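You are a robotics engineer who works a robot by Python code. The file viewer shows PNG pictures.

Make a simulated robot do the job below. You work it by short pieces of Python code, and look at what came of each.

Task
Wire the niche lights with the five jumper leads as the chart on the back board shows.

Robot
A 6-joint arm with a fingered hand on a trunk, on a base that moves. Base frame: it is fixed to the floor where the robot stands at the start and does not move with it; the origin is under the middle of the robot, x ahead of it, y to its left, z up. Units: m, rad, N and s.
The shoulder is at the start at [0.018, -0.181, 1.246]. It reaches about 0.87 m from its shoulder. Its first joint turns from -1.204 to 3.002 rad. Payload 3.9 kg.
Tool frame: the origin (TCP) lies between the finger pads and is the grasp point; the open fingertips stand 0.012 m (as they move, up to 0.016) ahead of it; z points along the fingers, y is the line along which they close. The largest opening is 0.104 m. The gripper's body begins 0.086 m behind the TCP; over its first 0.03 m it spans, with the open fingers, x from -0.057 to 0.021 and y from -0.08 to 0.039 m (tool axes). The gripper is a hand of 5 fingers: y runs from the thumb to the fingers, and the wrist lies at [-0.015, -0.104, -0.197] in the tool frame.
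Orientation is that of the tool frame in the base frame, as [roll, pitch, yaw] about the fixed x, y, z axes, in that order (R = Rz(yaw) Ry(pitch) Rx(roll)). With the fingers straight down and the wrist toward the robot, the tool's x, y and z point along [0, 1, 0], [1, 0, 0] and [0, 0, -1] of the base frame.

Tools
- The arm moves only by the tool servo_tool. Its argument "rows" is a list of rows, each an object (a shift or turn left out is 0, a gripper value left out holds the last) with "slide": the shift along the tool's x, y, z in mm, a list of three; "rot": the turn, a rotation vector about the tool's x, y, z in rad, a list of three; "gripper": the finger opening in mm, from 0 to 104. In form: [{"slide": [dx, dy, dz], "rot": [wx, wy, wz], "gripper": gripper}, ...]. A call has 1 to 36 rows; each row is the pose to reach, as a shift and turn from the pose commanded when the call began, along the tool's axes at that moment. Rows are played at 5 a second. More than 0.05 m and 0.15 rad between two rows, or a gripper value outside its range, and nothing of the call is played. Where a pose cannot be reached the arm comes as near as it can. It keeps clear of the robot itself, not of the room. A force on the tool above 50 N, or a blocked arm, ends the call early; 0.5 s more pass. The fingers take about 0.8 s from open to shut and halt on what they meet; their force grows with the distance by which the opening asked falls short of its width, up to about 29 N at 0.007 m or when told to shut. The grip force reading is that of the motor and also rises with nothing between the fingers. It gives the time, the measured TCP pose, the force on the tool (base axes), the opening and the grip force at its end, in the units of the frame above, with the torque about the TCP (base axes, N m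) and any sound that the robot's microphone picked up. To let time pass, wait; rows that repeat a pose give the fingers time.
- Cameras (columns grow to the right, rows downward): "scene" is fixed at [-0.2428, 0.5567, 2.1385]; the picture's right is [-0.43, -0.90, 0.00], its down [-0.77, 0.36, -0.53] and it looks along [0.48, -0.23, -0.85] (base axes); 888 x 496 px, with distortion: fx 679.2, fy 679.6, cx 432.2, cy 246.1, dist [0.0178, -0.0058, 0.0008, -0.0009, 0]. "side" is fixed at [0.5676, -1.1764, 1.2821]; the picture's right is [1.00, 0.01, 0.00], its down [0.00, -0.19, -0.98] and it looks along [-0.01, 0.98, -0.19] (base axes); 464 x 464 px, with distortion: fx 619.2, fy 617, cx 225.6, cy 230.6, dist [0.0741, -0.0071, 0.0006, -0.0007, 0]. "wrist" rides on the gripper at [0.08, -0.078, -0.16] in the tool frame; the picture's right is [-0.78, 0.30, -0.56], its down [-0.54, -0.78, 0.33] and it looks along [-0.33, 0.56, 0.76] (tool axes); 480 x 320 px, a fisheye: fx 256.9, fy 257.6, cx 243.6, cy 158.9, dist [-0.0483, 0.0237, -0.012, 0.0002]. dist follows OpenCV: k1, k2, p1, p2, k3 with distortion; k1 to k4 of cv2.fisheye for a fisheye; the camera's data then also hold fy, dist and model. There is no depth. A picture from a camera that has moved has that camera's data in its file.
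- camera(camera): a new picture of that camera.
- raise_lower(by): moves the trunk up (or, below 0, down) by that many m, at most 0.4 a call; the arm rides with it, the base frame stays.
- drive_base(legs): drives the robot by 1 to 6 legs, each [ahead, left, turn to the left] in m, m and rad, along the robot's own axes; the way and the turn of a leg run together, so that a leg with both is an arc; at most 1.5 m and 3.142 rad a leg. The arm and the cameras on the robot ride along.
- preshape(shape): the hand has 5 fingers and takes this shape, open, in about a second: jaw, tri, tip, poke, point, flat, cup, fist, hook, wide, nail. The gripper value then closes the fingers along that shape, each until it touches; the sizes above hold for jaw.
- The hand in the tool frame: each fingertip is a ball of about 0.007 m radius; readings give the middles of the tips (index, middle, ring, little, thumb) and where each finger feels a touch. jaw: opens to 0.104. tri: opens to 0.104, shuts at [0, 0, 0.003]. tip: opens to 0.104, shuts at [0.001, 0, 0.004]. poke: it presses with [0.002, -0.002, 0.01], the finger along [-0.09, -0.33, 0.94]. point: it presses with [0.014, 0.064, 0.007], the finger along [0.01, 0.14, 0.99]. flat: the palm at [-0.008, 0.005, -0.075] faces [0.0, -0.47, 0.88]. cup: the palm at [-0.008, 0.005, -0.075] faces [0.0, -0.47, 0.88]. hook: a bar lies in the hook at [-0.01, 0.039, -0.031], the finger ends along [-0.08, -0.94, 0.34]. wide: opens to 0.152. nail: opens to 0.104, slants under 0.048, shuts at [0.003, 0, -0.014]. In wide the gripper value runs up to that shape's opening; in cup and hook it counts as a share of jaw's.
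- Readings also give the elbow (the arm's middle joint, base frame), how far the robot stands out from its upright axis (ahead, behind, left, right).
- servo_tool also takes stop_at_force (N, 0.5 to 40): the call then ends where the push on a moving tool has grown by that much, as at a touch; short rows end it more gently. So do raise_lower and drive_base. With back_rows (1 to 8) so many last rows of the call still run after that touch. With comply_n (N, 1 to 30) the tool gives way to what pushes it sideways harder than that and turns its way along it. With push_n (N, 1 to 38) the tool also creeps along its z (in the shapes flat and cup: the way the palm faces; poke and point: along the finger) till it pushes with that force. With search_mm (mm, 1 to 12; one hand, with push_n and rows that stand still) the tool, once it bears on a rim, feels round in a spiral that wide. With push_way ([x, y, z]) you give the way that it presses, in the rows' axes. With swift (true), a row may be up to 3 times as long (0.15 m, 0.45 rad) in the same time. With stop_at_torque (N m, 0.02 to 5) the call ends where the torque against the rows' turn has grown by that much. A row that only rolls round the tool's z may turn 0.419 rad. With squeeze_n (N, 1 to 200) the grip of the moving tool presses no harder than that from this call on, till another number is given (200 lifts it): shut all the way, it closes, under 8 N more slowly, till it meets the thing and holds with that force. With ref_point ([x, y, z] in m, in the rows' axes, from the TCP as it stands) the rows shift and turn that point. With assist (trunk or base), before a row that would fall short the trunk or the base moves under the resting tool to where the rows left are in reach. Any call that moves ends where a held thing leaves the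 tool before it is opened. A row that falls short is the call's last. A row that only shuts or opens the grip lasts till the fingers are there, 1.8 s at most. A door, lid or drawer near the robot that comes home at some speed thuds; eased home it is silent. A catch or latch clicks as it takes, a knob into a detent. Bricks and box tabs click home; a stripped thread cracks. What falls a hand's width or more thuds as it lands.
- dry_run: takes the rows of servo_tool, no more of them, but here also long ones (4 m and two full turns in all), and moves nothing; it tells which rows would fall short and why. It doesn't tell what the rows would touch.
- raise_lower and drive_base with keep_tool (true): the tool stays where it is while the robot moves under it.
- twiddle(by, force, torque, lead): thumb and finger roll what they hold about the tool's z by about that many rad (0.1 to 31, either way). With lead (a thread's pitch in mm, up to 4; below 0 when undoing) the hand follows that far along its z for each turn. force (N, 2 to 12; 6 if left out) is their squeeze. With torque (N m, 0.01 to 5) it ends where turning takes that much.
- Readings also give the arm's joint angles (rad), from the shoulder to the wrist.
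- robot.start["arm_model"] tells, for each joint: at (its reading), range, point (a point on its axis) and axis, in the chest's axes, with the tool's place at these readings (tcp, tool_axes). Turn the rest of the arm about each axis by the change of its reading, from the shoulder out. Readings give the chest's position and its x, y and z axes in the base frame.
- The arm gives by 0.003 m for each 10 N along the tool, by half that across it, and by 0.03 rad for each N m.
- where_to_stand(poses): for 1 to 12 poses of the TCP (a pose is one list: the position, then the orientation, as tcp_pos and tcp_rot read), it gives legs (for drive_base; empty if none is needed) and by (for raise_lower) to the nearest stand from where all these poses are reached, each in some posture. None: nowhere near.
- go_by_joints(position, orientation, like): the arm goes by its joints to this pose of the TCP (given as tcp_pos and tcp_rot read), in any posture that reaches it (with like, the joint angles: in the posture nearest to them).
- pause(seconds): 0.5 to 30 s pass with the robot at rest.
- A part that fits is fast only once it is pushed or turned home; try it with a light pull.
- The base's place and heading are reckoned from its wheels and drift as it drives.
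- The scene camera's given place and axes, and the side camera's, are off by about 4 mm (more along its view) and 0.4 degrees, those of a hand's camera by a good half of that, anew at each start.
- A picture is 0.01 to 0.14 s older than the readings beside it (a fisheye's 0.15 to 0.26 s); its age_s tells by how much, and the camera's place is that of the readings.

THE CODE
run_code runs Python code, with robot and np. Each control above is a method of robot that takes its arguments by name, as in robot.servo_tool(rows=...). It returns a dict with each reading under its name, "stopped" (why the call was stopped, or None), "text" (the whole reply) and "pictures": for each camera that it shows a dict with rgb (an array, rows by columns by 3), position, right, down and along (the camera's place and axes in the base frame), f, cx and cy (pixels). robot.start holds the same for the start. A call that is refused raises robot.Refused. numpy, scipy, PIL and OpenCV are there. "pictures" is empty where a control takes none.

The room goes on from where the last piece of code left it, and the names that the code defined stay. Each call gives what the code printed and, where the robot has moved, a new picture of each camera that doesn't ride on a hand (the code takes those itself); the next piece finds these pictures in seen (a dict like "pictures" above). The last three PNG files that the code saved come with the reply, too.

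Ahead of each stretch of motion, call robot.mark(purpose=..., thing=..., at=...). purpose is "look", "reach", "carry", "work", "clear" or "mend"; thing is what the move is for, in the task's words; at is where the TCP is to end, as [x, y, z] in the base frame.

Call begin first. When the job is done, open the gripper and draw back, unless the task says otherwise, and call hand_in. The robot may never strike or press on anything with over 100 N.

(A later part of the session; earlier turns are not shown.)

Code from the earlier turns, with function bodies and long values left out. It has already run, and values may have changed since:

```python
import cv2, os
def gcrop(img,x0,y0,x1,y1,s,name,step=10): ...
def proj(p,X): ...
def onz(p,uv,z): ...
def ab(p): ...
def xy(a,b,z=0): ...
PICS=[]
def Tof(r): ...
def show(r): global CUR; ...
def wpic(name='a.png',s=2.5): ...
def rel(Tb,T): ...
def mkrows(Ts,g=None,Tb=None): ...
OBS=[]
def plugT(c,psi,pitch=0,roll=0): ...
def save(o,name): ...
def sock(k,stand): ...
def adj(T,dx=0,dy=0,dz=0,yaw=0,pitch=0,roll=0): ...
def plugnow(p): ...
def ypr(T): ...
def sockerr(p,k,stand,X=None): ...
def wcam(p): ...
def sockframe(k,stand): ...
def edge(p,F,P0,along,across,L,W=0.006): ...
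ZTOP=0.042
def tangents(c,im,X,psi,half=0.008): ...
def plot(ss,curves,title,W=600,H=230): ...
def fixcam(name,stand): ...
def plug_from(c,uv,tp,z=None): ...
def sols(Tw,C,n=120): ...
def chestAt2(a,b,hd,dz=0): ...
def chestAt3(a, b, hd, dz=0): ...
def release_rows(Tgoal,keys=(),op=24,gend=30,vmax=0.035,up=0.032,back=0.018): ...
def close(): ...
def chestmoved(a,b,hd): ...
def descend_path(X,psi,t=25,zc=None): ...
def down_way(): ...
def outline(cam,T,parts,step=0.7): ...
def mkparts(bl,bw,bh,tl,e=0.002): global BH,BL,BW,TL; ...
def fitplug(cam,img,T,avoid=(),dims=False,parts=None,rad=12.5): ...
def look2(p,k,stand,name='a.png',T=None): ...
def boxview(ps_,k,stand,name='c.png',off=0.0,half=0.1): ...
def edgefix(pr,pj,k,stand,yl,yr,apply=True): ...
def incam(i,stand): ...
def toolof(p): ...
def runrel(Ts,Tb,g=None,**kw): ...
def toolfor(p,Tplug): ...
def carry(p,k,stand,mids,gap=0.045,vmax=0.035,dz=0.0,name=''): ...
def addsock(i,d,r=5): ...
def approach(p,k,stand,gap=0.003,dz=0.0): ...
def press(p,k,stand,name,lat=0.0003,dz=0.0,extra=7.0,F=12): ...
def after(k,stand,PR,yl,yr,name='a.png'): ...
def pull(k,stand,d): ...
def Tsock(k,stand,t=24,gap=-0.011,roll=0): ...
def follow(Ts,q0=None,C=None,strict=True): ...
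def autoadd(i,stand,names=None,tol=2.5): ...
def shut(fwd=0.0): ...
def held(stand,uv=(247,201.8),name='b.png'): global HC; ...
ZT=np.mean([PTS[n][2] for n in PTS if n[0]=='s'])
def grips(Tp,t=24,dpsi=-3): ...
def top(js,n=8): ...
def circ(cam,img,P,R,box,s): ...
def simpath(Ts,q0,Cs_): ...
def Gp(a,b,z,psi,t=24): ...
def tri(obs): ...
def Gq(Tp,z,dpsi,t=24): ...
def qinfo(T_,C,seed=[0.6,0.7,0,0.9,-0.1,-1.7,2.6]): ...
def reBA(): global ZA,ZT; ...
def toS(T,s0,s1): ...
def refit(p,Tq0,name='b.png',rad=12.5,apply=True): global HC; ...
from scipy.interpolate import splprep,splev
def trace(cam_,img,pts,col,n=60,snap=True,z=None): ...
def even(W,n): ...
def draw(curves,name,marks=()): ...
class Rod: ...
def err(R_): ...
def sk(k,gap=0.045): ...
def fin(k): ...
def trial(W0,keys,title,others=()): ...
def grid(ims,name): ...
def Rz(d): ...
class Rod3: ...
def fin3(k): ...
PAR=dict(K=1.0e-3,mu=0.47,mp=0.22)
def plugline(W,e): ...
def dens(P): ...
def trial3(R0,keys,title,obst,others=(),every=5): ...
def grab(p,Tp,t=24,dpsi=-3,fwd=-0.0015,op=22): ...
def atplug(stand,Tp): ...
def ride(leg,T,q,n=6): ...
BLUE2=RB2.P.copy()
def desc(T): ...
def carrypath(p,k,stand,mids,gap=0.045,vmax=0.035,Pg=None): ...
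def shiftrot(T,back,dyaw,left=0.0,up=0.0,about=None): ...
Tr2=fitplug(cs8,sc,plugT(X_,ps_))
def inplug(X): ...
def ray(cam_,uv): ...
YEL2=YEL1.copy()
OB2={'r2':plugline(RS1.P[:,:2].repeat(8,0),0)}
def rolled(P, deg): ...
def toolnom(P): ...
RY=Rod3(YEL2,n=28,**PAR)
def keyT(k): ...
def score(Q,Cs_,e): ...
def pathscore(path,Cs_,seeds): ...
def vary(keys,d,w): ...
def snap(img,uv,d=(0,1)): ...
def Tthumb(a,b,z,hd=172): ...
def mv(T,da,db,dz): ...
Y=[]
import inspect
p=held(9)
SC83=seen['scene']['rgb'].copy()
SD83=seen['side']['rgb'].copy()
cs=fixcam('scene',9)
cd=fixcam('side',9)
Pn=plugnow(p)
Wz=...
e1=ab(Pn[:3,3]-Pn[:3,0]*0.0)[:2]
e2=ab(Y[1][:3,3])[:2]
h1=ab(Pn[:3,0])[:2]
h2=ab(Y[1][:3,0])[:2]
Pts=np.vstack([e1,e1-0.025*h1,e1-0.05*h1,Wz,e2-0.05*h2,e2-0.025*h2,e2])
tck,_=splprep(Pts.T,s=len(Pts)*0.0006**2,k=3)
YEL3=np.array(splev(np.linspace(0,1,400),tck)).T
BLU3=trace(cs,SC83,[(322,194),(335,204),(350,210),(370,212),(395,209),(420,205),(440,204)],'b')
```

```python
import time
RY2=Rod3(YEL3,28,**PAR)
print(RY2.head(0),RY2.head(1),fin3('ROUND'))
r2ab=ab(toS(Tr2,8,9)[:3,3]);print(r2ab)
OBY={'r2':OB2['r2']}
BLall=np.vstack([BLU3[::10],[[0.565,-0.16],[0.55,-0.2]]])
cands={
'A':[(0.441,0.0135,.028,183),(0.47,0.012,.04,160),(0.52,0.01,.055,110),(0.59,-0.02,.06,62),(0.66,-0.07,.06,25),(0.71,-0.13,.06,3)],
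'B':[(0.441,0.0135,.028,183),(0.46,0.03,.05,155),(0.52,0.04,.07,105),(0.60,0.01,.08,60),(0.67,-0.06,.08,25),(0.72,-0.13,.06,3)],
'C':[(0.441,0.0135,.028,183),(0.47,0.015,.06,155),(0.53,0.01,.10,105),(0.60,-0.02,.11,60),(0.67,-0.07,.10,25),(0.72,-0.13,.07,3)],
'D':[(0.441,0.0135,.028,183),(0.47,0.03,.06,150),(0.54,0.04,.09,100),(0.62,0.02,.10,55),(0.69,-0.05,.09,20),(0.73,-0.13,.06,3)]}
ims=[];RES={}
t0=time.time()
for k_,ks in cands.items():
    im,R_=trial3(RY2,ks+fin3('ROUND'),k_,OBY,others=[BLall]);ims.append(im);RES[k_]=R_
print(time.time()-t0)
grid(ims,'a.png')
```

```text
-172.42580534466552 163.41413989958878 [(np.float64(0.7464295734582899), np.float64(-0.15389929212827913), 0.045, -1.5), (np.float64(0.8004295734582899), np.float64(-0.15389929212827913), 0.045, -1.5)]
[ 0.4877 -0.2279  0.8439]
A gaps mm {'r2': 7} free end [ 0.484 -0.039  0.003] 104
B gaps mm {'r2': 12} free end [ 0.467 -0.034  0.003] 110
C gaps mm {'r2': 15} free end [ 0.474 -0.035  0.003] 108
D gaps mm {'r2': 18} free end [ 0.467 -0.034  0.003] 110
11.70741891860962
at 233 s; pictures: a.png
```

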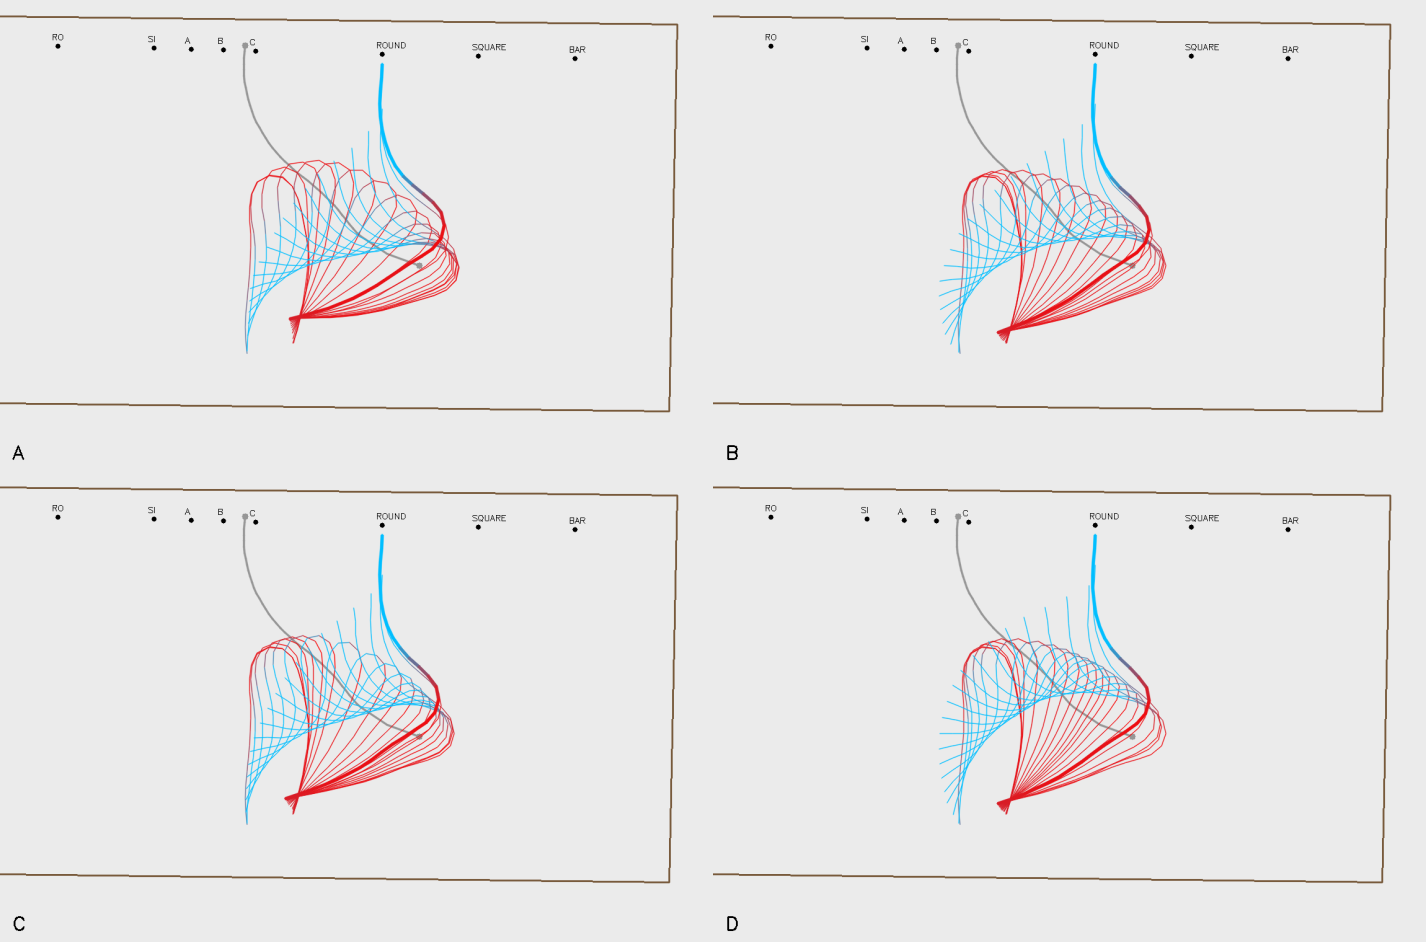

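```python
cands={
'E':[(0.441,0.0135,.028,183),(0.46,0.02,.09,165),(0.51,0.015,.15,120),(0.58,-0.02,.17,70),(0.66,-0.07,.14,28),(0.72,-0.13,.08,3)],
'F':[(0.441,0.0135,.028,183),(0.45,0.02,.10,170),(0.49,0.02,.18,135),(0.56,-0.01,.21,80),(0.66,-0.07,.17,30),(0.72,-0.13,.09,3)],
'G':[(0.441,0.0135,.028,183),(0.46,0.04,.08,160),(0.52,0.07,.13,110),(0.61,0.05,.15,60),(0.69,-0.04,.13,20),(0.73,-0.13,.07,3)],
'H':[(0.441,0.0135,.028,183),(0.47,0.02,.08,155),(0.55,0.03,.13,100),(0.64,0.02,.14,50),(0.71,-0.04,.12,15),(0.735,-0.12,.07,2)]}
ims=[]
for k_,ks in cands.items():
    im,R_=trial3(RY2,ks+fin3('ROUND'),k_,OBY,others=[BLall]);ims.append(im);RES[k_]=R_
grid(ims,'a.png')
def midsof(ks): return [plugT(xy(a_,b_,ZT+h_),ps+25) for a_,b_,h_,ps in ks]
for k_,ks in cands.items():
    pth=carrypath(p,'ROUND',9,midsof(ks[1:]),gap=0.04);print(k_,end=' ');follow(pth,strict=False)
```

```text
E gaps mm {'r2': 15} free end [ 0.46  -0.032  0.003] 113
F gaps mm {'r2': 16} free end [ 0.459 -0.033  0.003] 113
G gaps mm {'r2': 122} free end [ 0.454 -0.047  0.004] 180
H gaps mm {'r2': 124} free end [ 0.456 -0.047  0.004] 180
E follow: n 29 err 0.6471 margin 0.0 cond 0.004 self 0.114 room 0.089 maxstep 1.58 q_end [ 0.08  0.91  0.    1.39 -2.86  1.38  3.  ]
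F follow: n 30 err 0.6471 margin 0.0 cond 0.001 self 0.114 room 0.089 maxstep 2.08 q_end [ 0.08  0.91  0.    1.39 -2.86  1.38  3.  ]
G follow: n 30 err 0.0 margin 0.21 cond 0.055 self 0.017 room 0.089 maxstep 0.21 q_end [ 0.24  0.54  0.    1.14 -0.21 -1.61  2.44]
H follow: n 30 err 0.0 margin 0.22 cond 0.024 self 0.032 room 0.089 maxstep 0.29 q_end [ 0.24  0.54  0.    1.14 -0.21 -1.61  2.44]
at 233 s; pictures: a.png
```

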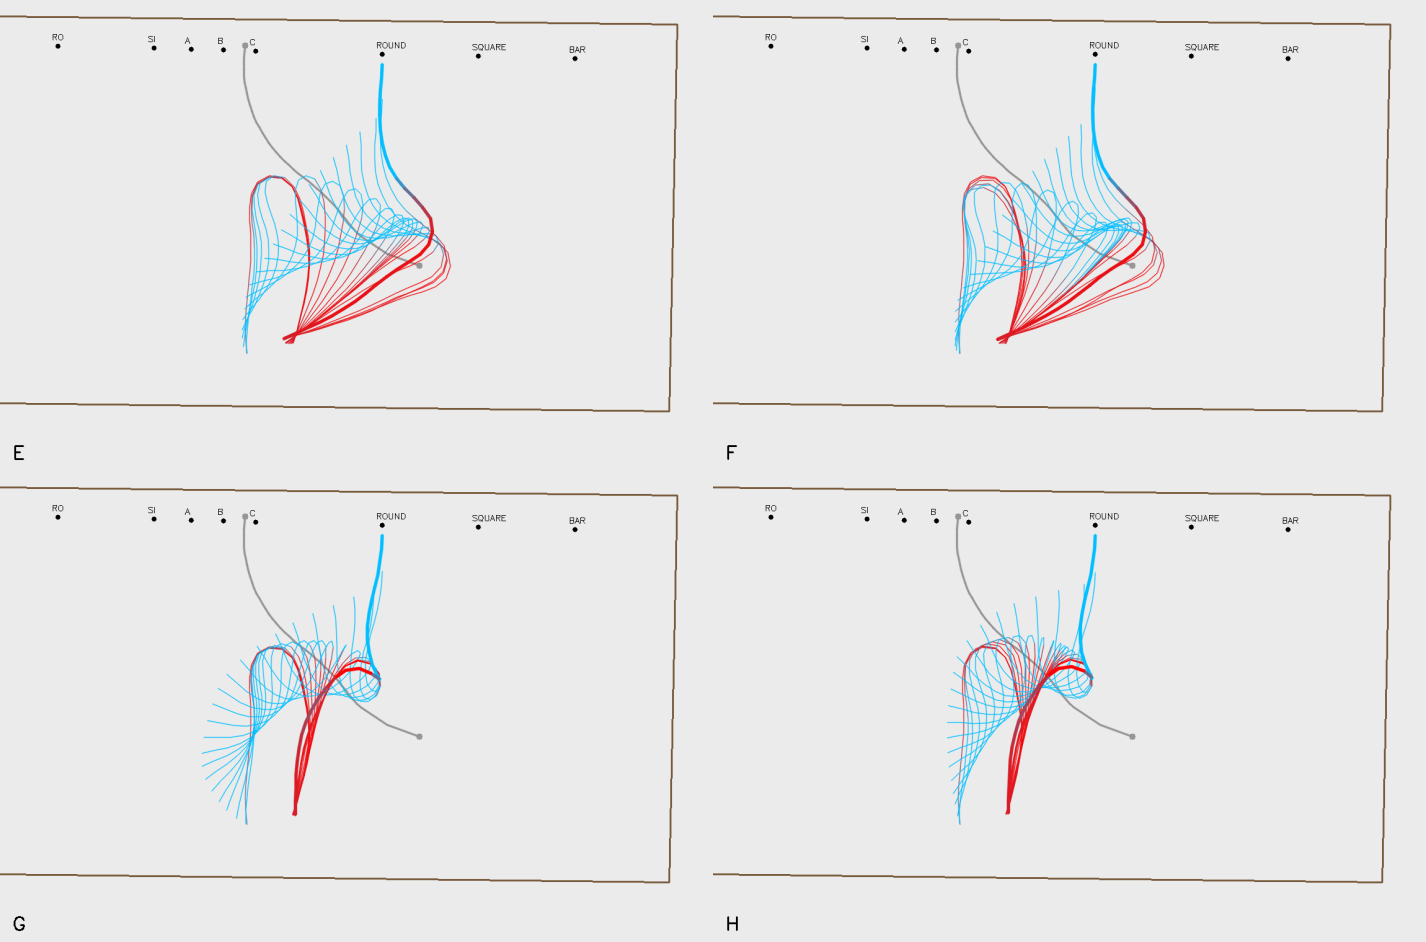

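```python
cands={
'A':[(0.441,0.0135,.028,183),(0.47,0.012,.04,160),(0.52,0.01,.055,110),(0.59,-0.02,.06,62),(0.66,-0.07,.06,25),(0.71,-0.13,.06,3)],
'B':[(0.441,0.0135,.028,183),(0.46,0.03,.05,155),(0.52,0.04,.07,105),(0.60,0.01,.08,60),(0.67,-0.06,.08,25),(0.72,-0.13,.06,3)],
'C':[(0.441,0.0135,.028,183),(0.47,0.015,.06,155),(0.53,0.01,.10,105),(0.60,-0.02,.11,60),(0.67,-0.07,.10,25),(0.72,-0.13,.07,3)],
'D':[(0.441,0.0135,.028,183),(0.47,0.03,.06,150),(0.54,0.04,.09,100),(0.62,0.02,.10,55),(0.69,-0.05,.09,20),(0.73,-0.13,.06,3)],
'I':[(0.441,0.0135,.028,183),(0.455,0.035,.08,158),(0.50,0.05,.125,110),(0.57,0.03,.125,62),(0.65,-0.04,.10,25),(0.72,-0.125,.065,3)],
'J':[(0.441,0.0135,.028,183),(0.455,0.03,.08,155),(0.49,0.04,.115,105),(0.56,0.02,.11,58),(0.65,-0.05,.09,22),(0.72,-0.13,.06,3)],
}
for k_,ks in cands.items():
    pth=carrypath(p,'ROUND',9,midsof(ks[1:]),gap=0.04);print(k_,end=' ');Q_=follow(pth,strict=False)
ims=[]
for k_ in 'IJ':
    im,R_=trial3(RY2,cands[k_]+fin3('ROUND'),k_,OBY,others=[BLall]);ims.append(im);RES[k_]=R_
grid(ims,'a.png')
print(Q_.round(2))
```

```text
A follow: n 29 err 0.0 margin 0.29 cond 0.064 self 0.043 room 0.089 maxstep 0.21 q_end [ 0.24  0.54  0.    1.14 -0.21 -1.61  2.44]
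B follow: n 29 err 0.0 margin 0.3 cond 0.069 self 0.029 room 0.089 maxstep 0.18 q_end [ 0.24  0.54  0.    1.14 -0.21 -1.61  2.44]
C follow: n 29 err 0.0 margin 0.26 cond 0.039 self 0.056 room 0.089 maxstep 0.26 q_end [ 0.24  0.54  0.    1.14 -0.21 -1.61  2.44]
D follow: n 29 err 0.0 margin 0.3 cond 0.066 self 0.027 room 0.089 maxstep 0.2 q_end [ 0.24  0.54  0.    1.14 -0.21 -1.61  2.44]
I follow: n 29 err 0.0 margin 0.18 cond 0.045 self 0.011 room 0.089 maxstep 0.23 q_end [ 0.24  0.54  0.    1.14 -0.21 -1.61  2.44]
J follow: n 29 err 0.0 margin 0.17 cond 0.045 self 0.002 room 0.089 maxstep 0.24 q_end [ 0.24  0.54  0.    1.14 -0.21 -1.61  2.44]
I gaps mm {'r2': 14} free end [ 0.456 -0.034  0.003] 115
J gaps mm {'r2': 11} free end [ 0.451 -0.035  0.003] 117
[[-0.32  0.75  0.    1.9   1.4  -1.14 -0.55]
 [-0.36  0.82  0.    1.97  1.42 -1.08 -0.47]
 [-0.45  0.91  0.    2.06  1.39 -0.91 -0.29]
 [-0.51  0.97  0.    2.13  1.29 -0.78 -0.08]
 [-0.57  0.99  0.    2.18  1.13 -0.69  0.15]
 [-0.61  0.98  0.    2.22  0.94 -0.64  0.39]
 [-0.64  0.95  0.    2.25  0.74 -0.65  0.62]
 [-0.65  0.89  0.    2.28  0.56 -0.69  0.8 ]
 [-0.63  0.82  0.    2.3   0.42 -0.77  0.94]
 [-0.6   0.72  0.    2.32  0.31 -0.86  1.03]
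 [-0.57  0.61  0.    2.34  0.2  -0.97  1.09]
 [-0.52  0.49  0.    2.34  0.1  -1.06  1.12]
 [-0.47  0.38  0.    2.33 -0.01 -1.14  1.16]
 [-0.43  0.3   0.    2.3  -0.11 -1.2   1.21]
 [-0.38  0.24  0.    2.27 -0.21 -1.25  1.27]
 [-0.33  0.19  0.    2.23 -0.3  -1.3   1.35]
 [-0.29  0.16  0.    2.18 -0.38 -1.36  1.43]
 [-0.24  0.14  0.    2.13 -0.45 -1.41  1.52]
 [-0.18  0.14  0.    2.07 -0.5  -1.48  1.62]
 [-0.14  0.18  0.    2.01 -0.51 -1.54  1.74]
 [-0.09  0.22  0.    1.94 -0.5  -1.6   1.85]
 [-0.05  0.27  0.    1.86 -0.48 -1.66  1.96]
 [-0.01  0.31  0.    1.78 -0.45 -1.71  2.07]
 [ 0.04  0.36  0.    1.68 -0.4  -1.74  2.18]
 [ 0.07  0.42  0.    1.58 -0.33 -1.74  2.27]
 [ 0.11  0.47  0.    1.47 -0.27 -1.73  2.35]
 [ 0.17  0.51  0.    1.33 -0.23 -1.7   2.41]
 [ 0.21  0.53  0.    1.21 -0.21 -1.64  2.44]
 [ 0.24  0.54  0.    1.14 -0.21 -1.61  2.44]]
at 233 s; pictures: a.png
```

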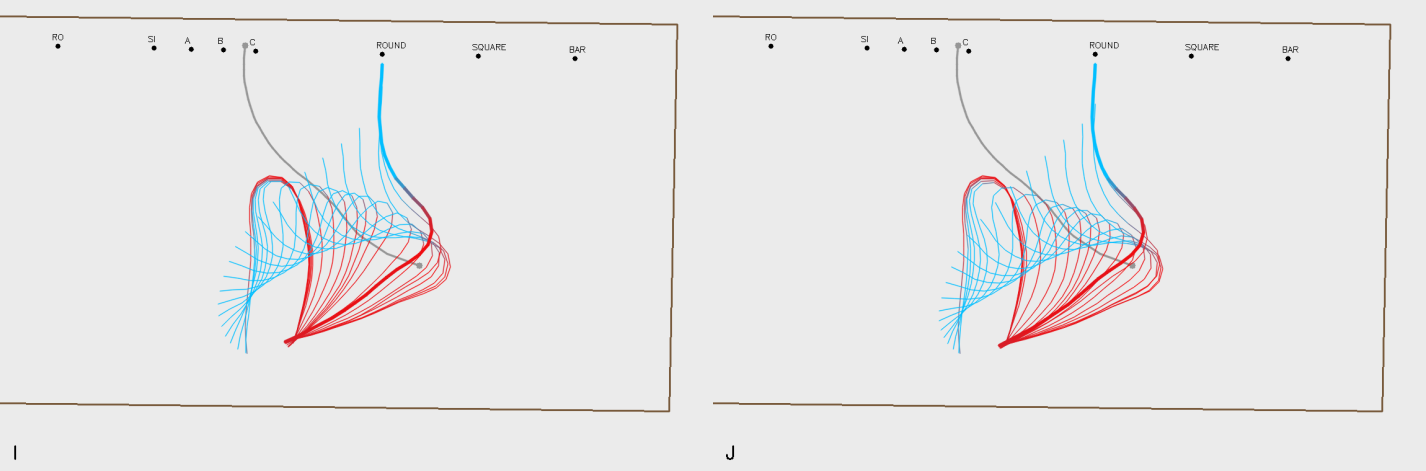

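```python
RYh=Rod3(YEL3,28,K=0.001,mu=0.95,mp=0.22)
cands={
'A':cands['A'],
'K':[(0.441,0.0135,.028,183),(0.465,0.025,.06,155),(0.52,0.025,.09,105),(0.59,-0.005,.095,60),(0.665,-0.065,.085,25),(0.72,-0.13,.06,3)],
'L':[(0.441,0.0135,.028,183),(0.46,0.02,.06,155),(0.505,0.015,.085,103),(0.565,-0.025,.09,58),(0.64,-0.085,.08,24),(0.71,-0.14,.06,3)],
'M':[(0.441,0.0135,.028,183),(0.46,0.02,.05,153),(0.50,0.01,.07,100),(0.555,-0.04,.075,55),(0.63,-0.105,.07,22),(0.705,-0.148,.055,2)],
}
ims=[]
for k_,ks in cands.items():
    pth=carrypath(p,'ROUND',9,midsof(ks[1:]),gap=0.04);print(k_,end=' ');Q_=follow(pth,strict=False)
    im,R_=trial3(RYh,ks+fin3('ROUND'),k_,OBY,others=[BLall]);ims.append(im)
grid(ims,'a.png')
ims=[]
for k_ in 'KLMM':
    im,R_=trial3(RY2,cands[k_]+fin3('ROUND'),k_,OBY,others=[BLall]);ims.append(im);RES[k_]=R_
grid(ims,'b.png')
```

```text
A follow: n 29 err 0.0 margin 0.29 cond 0.064 self 0.043 room 0.089 maxstep 0.21 q_end [ 0.24  0.54  0.    1.14 -0.21 -1.61  2.44]
A gaps mm {'r2': 143} free end [ 0.464 -0.044  0.004] 164
K follow: n 29 err 0.0 margin 0.29 cond 0.058 self 0.039 room 0.089 maxstep 0.21 q_end [ 0.24  0.54  0.    1.14 -0.21 -1.61  2.44]
K gaps mm {'r2': 136} free end [ 0.454 -0.049  0.002] -174
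L follow: n 29 err 0.0 margin 0.27 cond 0.054 self 0.04 room 0.089 maxstep 0.22 q_end [ 0.24  0.54  0.    1.14 -0.21 -1.61  2.44]
L gaps mm {'r2': 107} free end [ 0.454 -0.048  0.003] -180
M follow: n 29 err 0.0 margin 0.27 cond 0.064 self 0.039 room 0.089 maxstep 0.21 q_end [ 0.24  0.54  0.    1.14 -0.21 -1.61  2.44]
M gaps mm {'r2': 90} free end [ 0.454 -0.048  0.003] -180
K gaps mm {'r2': 12} free end [ 0.468 -0.034  0.003] 110
L gaps mm {'r2': -4} free end [ 0.466 -0.034  0.003] 111
M gaps mm {'r2': -4} free end [ 0.467 -0.035  0.003] 110
M gaps mm {'r2': -4} free end [ 0.467 -0.035  0.003] 110
at 233 s; pictures: a.png, b.png
```

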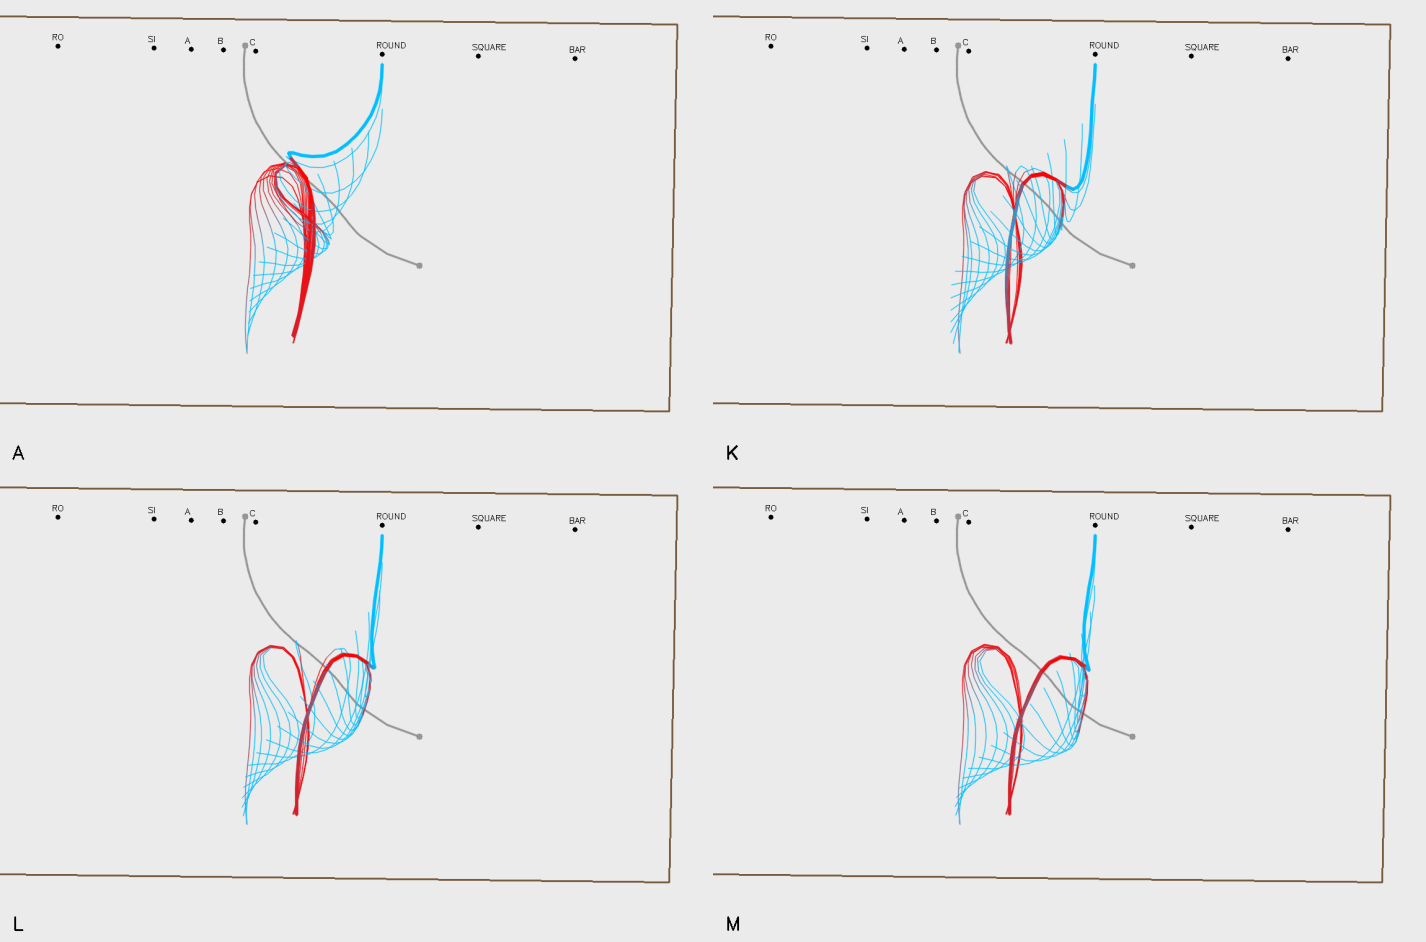

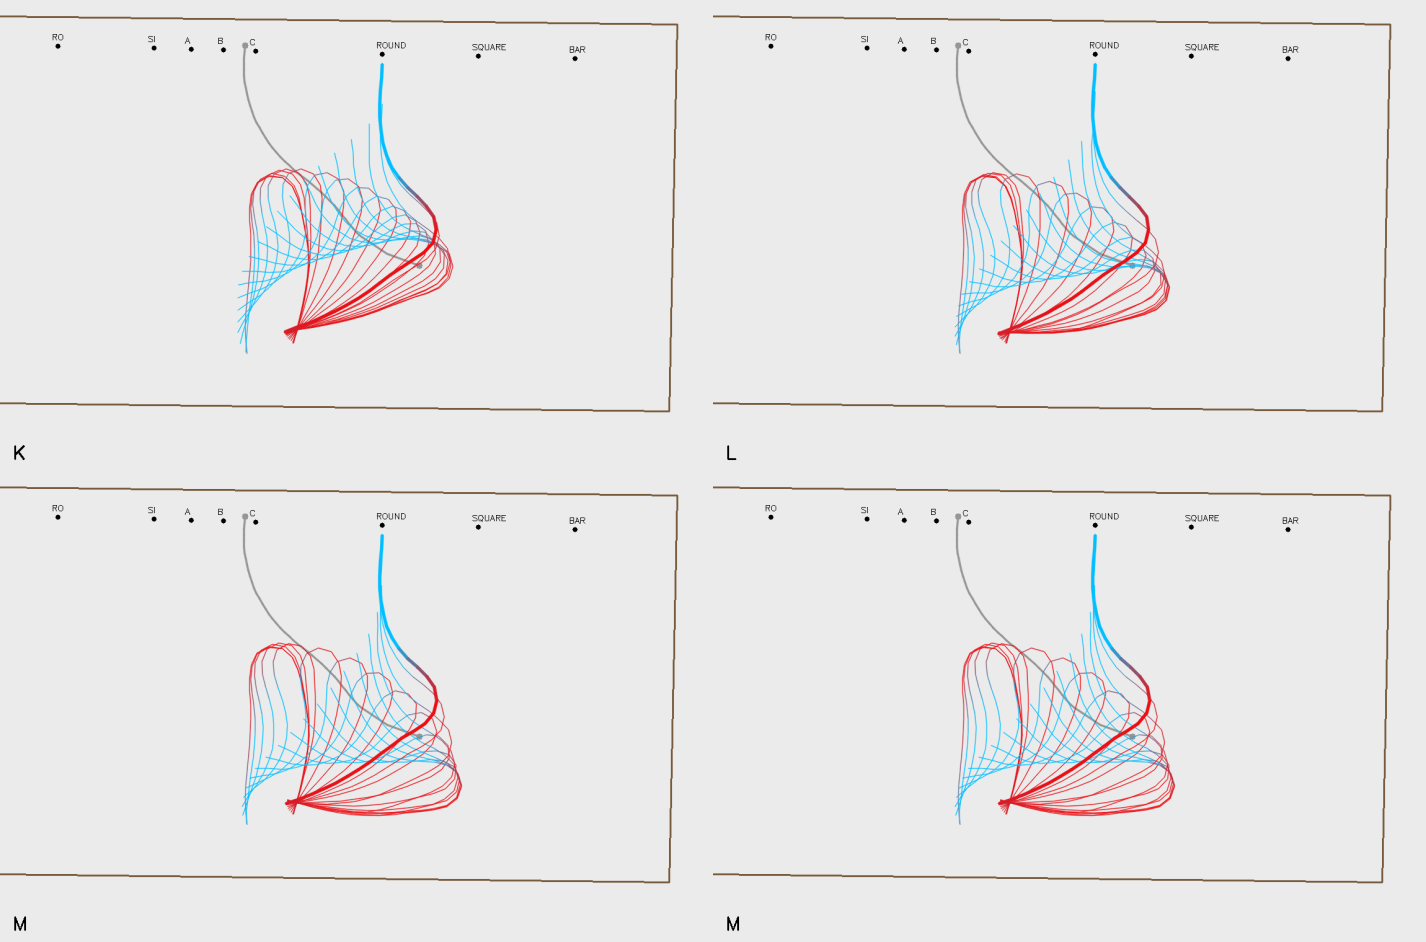

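```python
BLd=dens(np.c_[BLall,np.zeros(len(BLall))])[:,:2] if True else None
def firstcross(R0,keys):
    R_=R0.copy();lg=[];R_.move(keys,log=lg,every=1);out=[]
    for i,P in enumerate(lg):
        D=dens(P);d=np.linalg.norm(D[:,None,:2]-BLd[None],axis=2).min(1);m=d<0.005
        if m.any():
            j=np.where(m)[0];j=j[D[j,2].argmin()];out.append((i,round(D[j,0],3),round(D[j,1],3),round(D[j,2]*1000)))
    return out[:14:2]
cands={
'N':[(0.441,0.0135,.028,183),(0.452,0.025,.085,162),(0.50,0.03,.125,112),(0.58,0.0,.125,62),(0.655,-0.06,.10,25),(0.72,-0.13,.062,3)],
'O':[(0.441,0.0135,.028,183),(0.448,0.025,.085,165),(0.485,0.028,.12,115),(0.56,-0.005,.115,63),(0.645,-0.07,.095,25),(0.715,-0.135,.062,3)],
'P':[(0.441,0.0135,.028,183),(0.445,0.03,.09,165),(0.485,0.04,.135,118),(0.565,0.01,.13,66),(0.65,-0.06,.10,26),(0.715,-0.135,.062,3)],
'L':cands['L']}
ims=[]
for k_,ks in cands.items():
    pth=carrypath(p,'ROUND',9,midsof(ks[1:]),gap=0.04);print(k_,end=' ');Q_=follow(pth,strict=False)
    print([tuple(float(x) for x in o) for o in firstcross(RY2,ks)])
    im,R_=trial3(RY2,ks+fin3('ROUND'),k_,OBY,others=[BLall]);ims.append(im);RES[k_]=R_
grid(ims,'a.png')
```

```text
N follow: n 29 err 0.0 margin 0.18 cond 0.022 self 0.04 room 0.089 maxstep 0.29 q_end [ 0.24  0.54  0.    1.14 -0.21 -1.61  2.44]
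[(30.0, 0.641, -0.074, 4.0), (32.0, 0.622, -0.092, 2.0), (34.0, 0.61, -0.101, 2.0), (36.0, 0.603, -0.109, 2.0), (38.0, 0.595, -0.116, 2.0), (40.0, 0.587, -0.121, 2.0), (42.0, 0.584, -0.127, 2.0)]
N gaps mm {'r2': 12} free end [ 0.457 -0.034  0.003] 114
O follow: n 29 err 0.0 margin 0.16 cond 0.023 self 0.034 room 0.089 maxstep 0.29 q_end [ 0.24  0.54  0.    1.14 -0.21 -1.61  2.44]
[(30.0, 0.626, -0.087, 3.0), (32.0, 0.61, -0.103, 2.0), (34.0, 0.596, -0.113, 2.0), (36.0, 0.586, -0.122, 2.0), (38.0, 0.585, -0.131, 2.0), (40.0, 0.579, -0.138, 2.0), (42.0, 0.574, -0.145, 2.0)]
O gaps mm {'r2': 3} free end [ 0.453 -0.035  0.003] 116
P follow: n 29 err 0.0 margin 0.14 cond 0.02 self 0.033 room 0.089 maxstep 0.29 q_end [ 0.24  0.54  0.    1.14 -0.21 -1.61  2.44]
[(35.0, 0.643, -0.069, 18.0), (37.0, 0.621, -0.093, 9.0), (39.0, 0.608, -0.105, 7.0), (41.0, 0.595, -0.114, 5.0), (43.0, 0.587, -0.121, 4.0), (45.0, 0.582, -0.128, 4.0), (47.0, 0.578, -0.133, 3.0)]
P gaps mm {'r2': 5} free end [ 0.453 -0.033  0.003] 116
L follow: n 29 err 0.0 margin 0.27 cond 0.054 self 0.04 room 0.089 maxstep 0.22 q_end [ 0.24  0.54  0.    1.14 -0.21 -1.61  2.44]
[(21.0, 0.663, -0.046, 1.0), (23.0, 0.65, -0.067, 1.0), (25.0, 0.643, -0.083, 1.0), (27.0, 0.622, -0.1, 1.0), (29.0, 0.608, -0.113, 2.0), (31.0, 0.594, -0.123, 2.0), (33.0, 0.587, -0.132, 2.0)]
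L gaps mm {'r2': -4} free end [ 0.466 -0.034  0.003] 111
at 233 s; pictures: a.png
```

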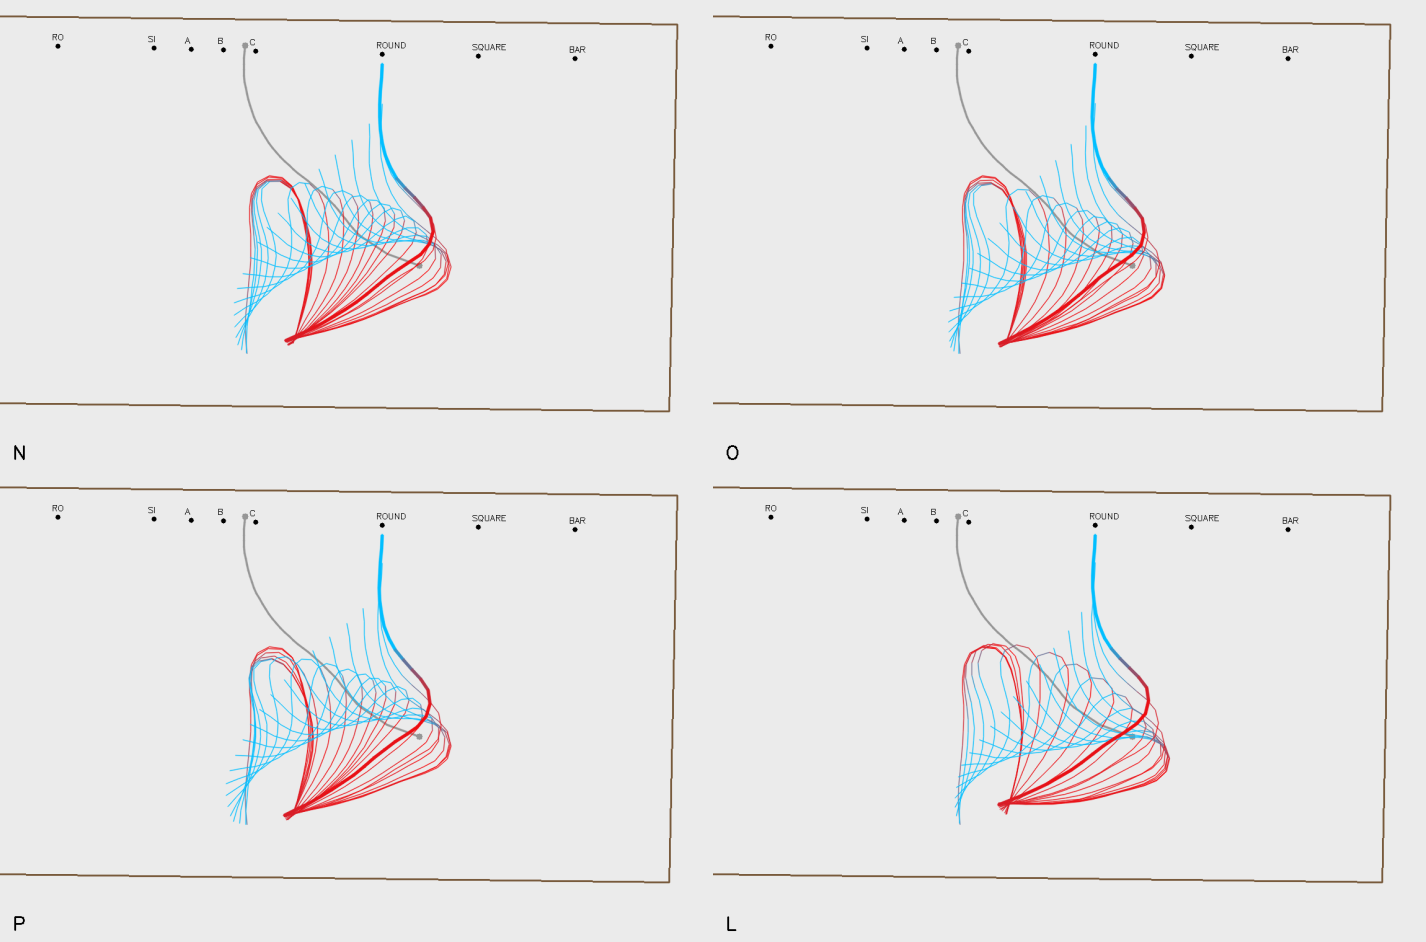

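```python
ks=[(0.441,0.0135,.028,183),(0.457,0.028,.072,158),(0.507,0.033,.103,106),(0.58,0.002,.11,59),(0.655,-0.06,.095,25),(0.72,-0.13,.062,3)]
pth=carrypath(p,'ROUND',9,midsof(ks[1:]),gap=0.04);Q_=follow(pth,strict=False)
print([tuple(float(x) for x in o) for o in firstcross(RY2,ks)])
d=robot.dry_run(rows=mkrows(pth,Tb=toolof(p)));print(d['text'][:600])
```

```text
follow: n 29 err 0.0 margin 0.24 cond 0.051 self 0.03 room 0.089 maxstep 0.22 q_end [ 0.24  0.54  0.    1.14 -0.21 -1.61  2.44]
[(27.0, 0.661, -0.048, 3.0), (29.0, 0.639, -0.074, 1.0), (31.0, 0.628, -0.089, 1.0), (33.0, 0.625, -0.098, 1.0), (35.0, 0.617, -0.107, 1.0), (37.0, 0.605, -0.115, 1.0), (39.0, 0.596, -0.122, 2.0)]
would fall short: row 27 (row 27: the arm is stretched; short by 0.019 m and 3.438 rad; another posture of the arm reaches the last pose; with assist the robot looks for a place from which the rows are in reach)
fingertips at the last pose, as now bent (base frame): [[0.751, 0.161, 0.886], [0.72, 0.163, 0.917], [0.702, 0.16, 0.917], [0.69, 0.157, 0.918], [0.741, 0.182, 0.887]]
at 233 s; pictures: scene, side
```

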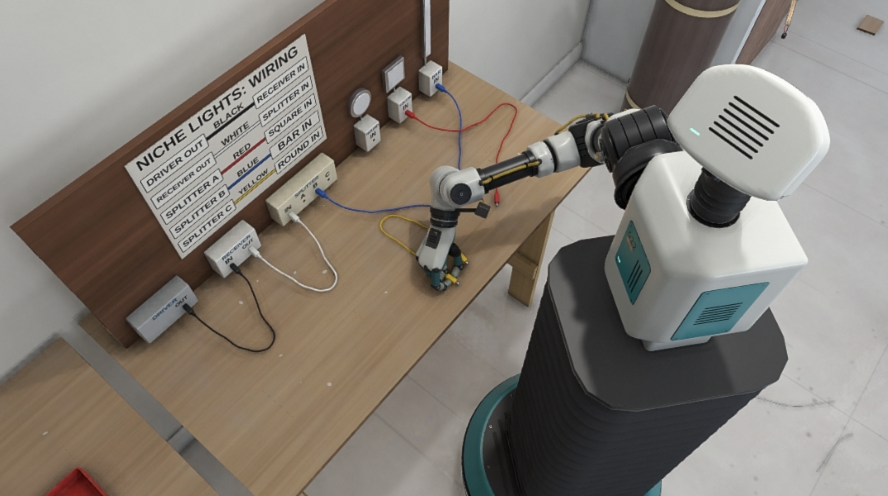

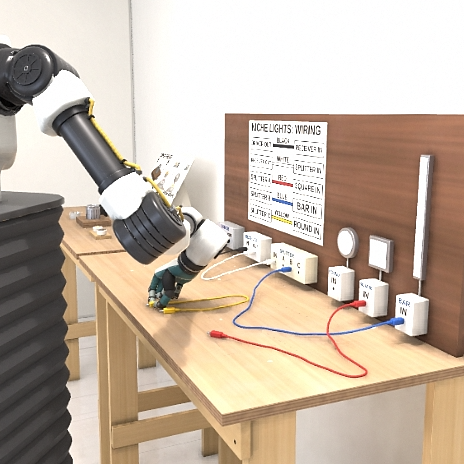

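```python
def mkrows(Ts,g=None,Tb=None):
    Tb=Tof(CUR) if Tb is None else Tb
    rows=[rel(Tb,T) for T in Ts];prev=np.zeros(3)
    for r_ in rows:
        w=np.array(r_['rot'],float);n=np.linalg.norm(w)
        if n>1.5:
            w2=w*(n-2*np.pi)/n
            if np.linalg.norm(w2-prev)<np.linalg.norm(w-prev): w=w2
        r_['rot']=[float(x) for x in w];prev=w
    if g is not None:
        g0,g1=g
        for i,r_ in enumerate(rows): r_['gripper']=float(g0+(g1-g0)*min(1,(i+1)/max(1,len(rows)*0.7)))
    return rows
rows=mkrows(pth,Tb=toolof(p));print(np.round([r_['rot'] for r_ in rows[-6:]],3))
d=robot.dry_run(rows=rows);print(d['text'][:600])
```

```text
[[-1.142 -0.006  2.56 ]
 [-1.194 -0.006  2.675]
 [-1.245 -0.006  2.789]
 [-1.288 -0.006  2.886]
 [-1.306 -0.006  2.927]
 [-1.314 -0.006  2.945]]
every row is in reach
fingertips at the last pose, as now bent (base frame): [[0.751, 0.161, 0.886], [0.72, 0.163, 0.917], [0.702, 0.16, 0.917], [0.69, 0.157, 0.918], [0.741, 0.182, 0.887]]
at 233 s; pictures: scene, side
```

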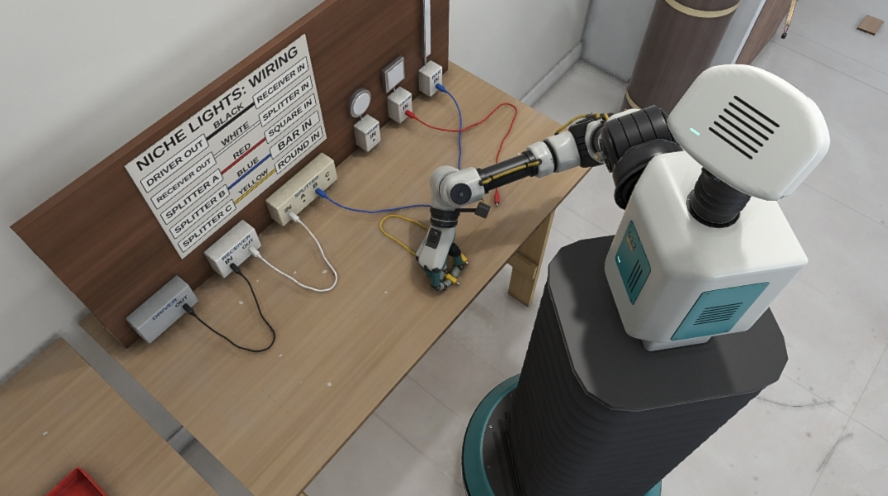

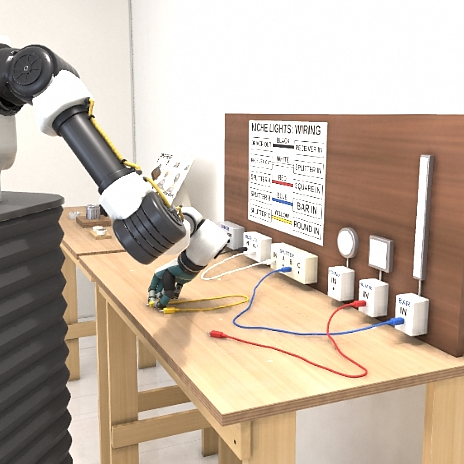

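```python
r=carry(p,'ROUND',9,midsof(ks[1:]),gap=0.04,name="first plug of the yellow lead")
p=wpic(None);PR=p;i=len(PICS)-1;autoadd(i,9,tol=6)
look2(p,'ROUND',9,'a.png')
save(cv2.resize(p['rgb'],None,fx=2.5,fy=2.5,interpolation=cv2.INTER_CUBIC),'b.png')
```

```text
follow: n 29 err 0.0 margin 0.24 cond 0.051 self 0.03 room 0.089 maxstep 0.22 q_end [ 0.24  0.54  0.    1.14 -0.21 -1.61  2.44]
t 240.0 stop None | abz [ 0.7512 -0.1627  0.8694] F abz [ 0.4  0.2 -0.7] open 0.006 gf 6.5 
   q [0.229, 0.541, 0.0, 1.159, -0.213, -1.621, 2.45] base [0.0539, 0.0127, 1.268]
    ['touch: [[0.0019, 0.0039, -0.0106], -, -, -, [0.0016, -0.0077, -0.0132]]', "joints allow a turn about the tool's z of: [0.698, -2.269]"]
pic 84
84 [('s13', [-0.4, -0.3], 'ok'), ('s8', [0.3, -5.2], 'ok')]
at 240 s; pictures: scene, side, a.png, b.png
```

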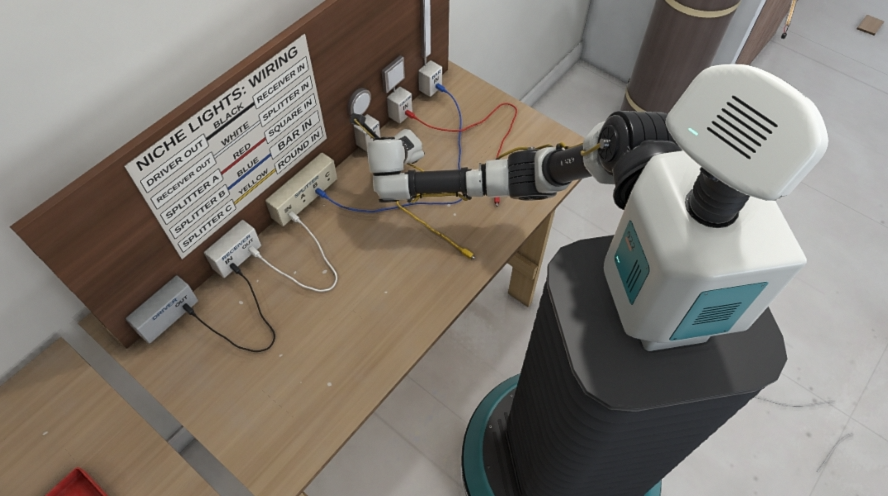

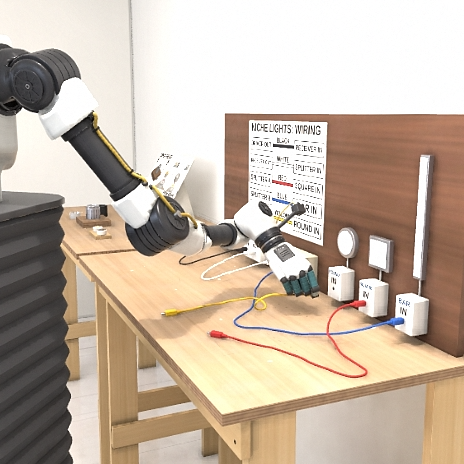

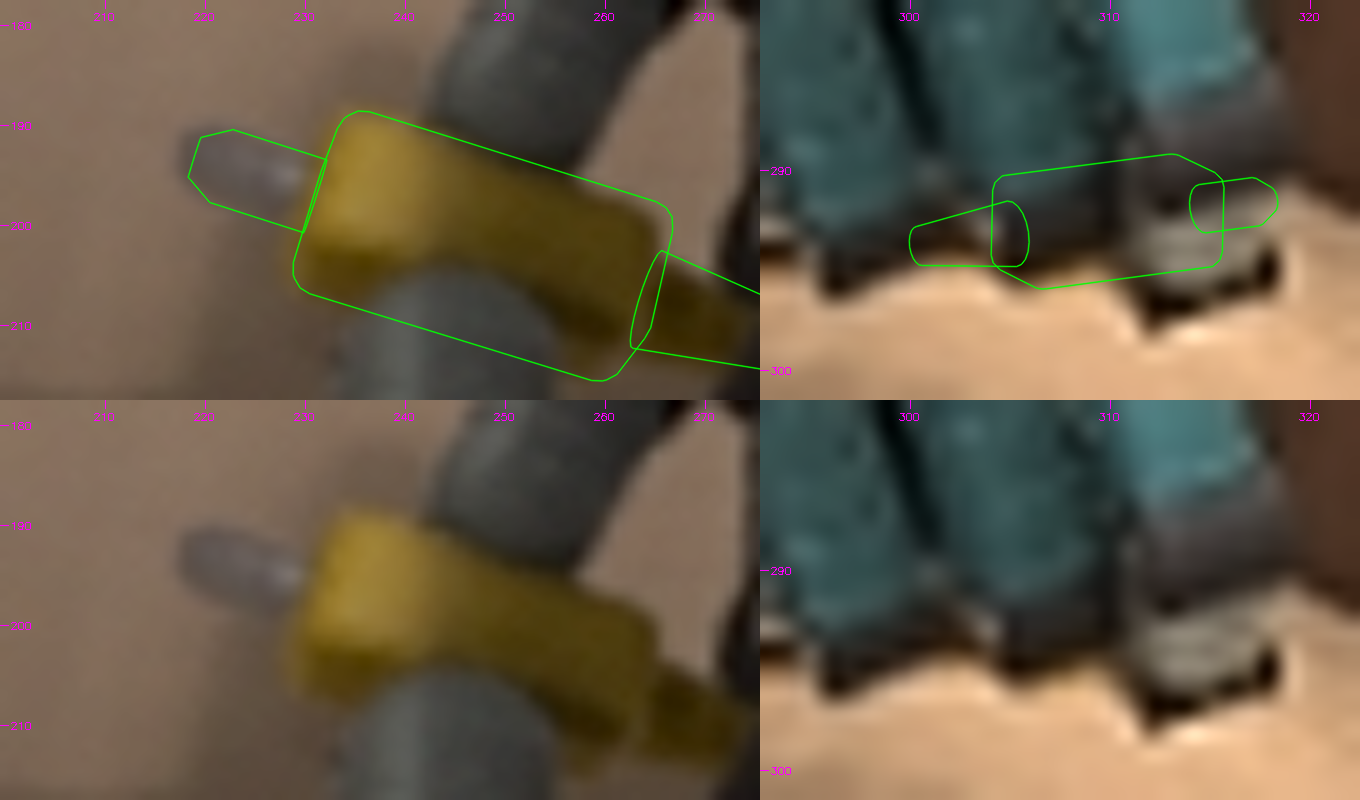

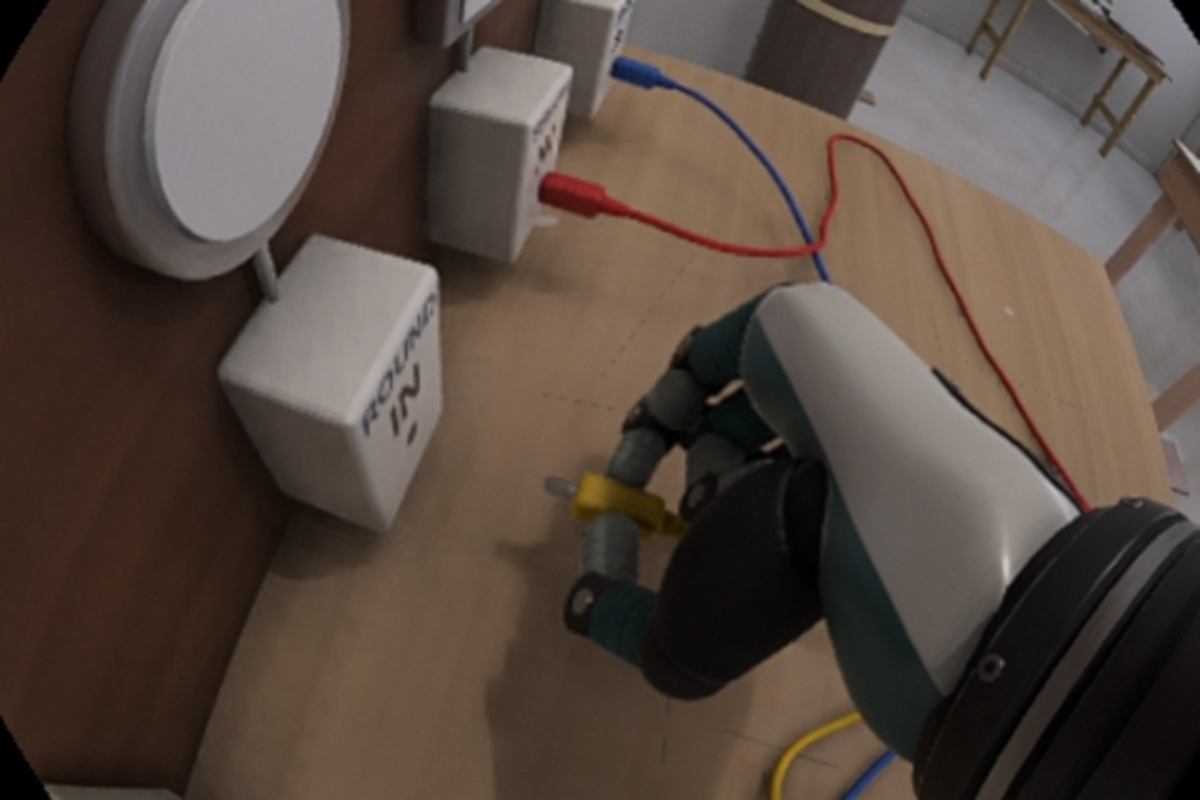

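```python
print(proj(wcam(p),sock('ROUND',9)[0]))
gcrop(p['rgb'],135,105,195,215,9,'a.png',step=5)
```

```text
[165.6614 174.4452]
at 240 s; pictures: a.png
```

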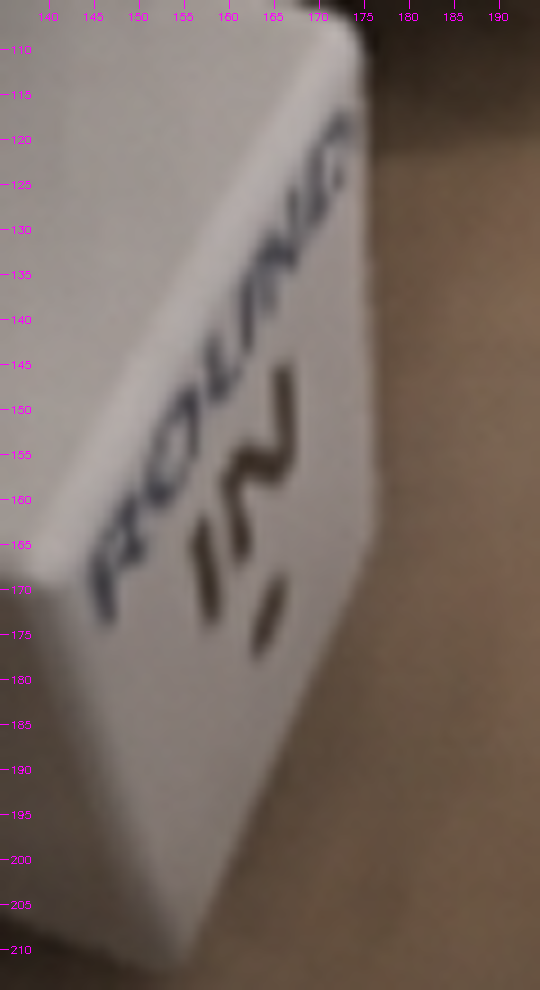

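```python
OBS[:]=[o for o in OBS if not(o[0]==i and o[1]=='s8')]
addsock(i,{'ROUND':(412,434)},4)
reBA()
print(proj(wcam(p),sock('ROUND',9)[0]))
Tq=refit(p,adj(plugnow(p),0.8,0,0,-0.5),rad=11.5)
F=sockframe('ROUND',9);EG=[y+edge(p,F,[0.021,y,ZTOP],[1,0,0],[0,1,0],0.012) for y in (0.0235,-0.026)];print(EG)
sockerr(p,'ROUND',9)
boxview([p],'ROUND',9,half=0.06)
```

```text
ROUND [164.39 173.04] 
table z 0.8389 socket z 0.8836
[164.4203 173.0516]
fit [ 0.24  0.25 -0.37] -0.1789
plug px [246.2534 202.2539] yaw in hand 1.9 in tool [ 0.003  -0.0017 -0.0109]
[np.float64(0.023864722296340613), np.float64(-0.025707822145193657)]
socket from tip: ahead 40.6 left 0.7 up 3.2 mm; plug ypr [22.3  0.1 -0.3] want 23.4
at 240 s; pictures: b.png, c.png
```

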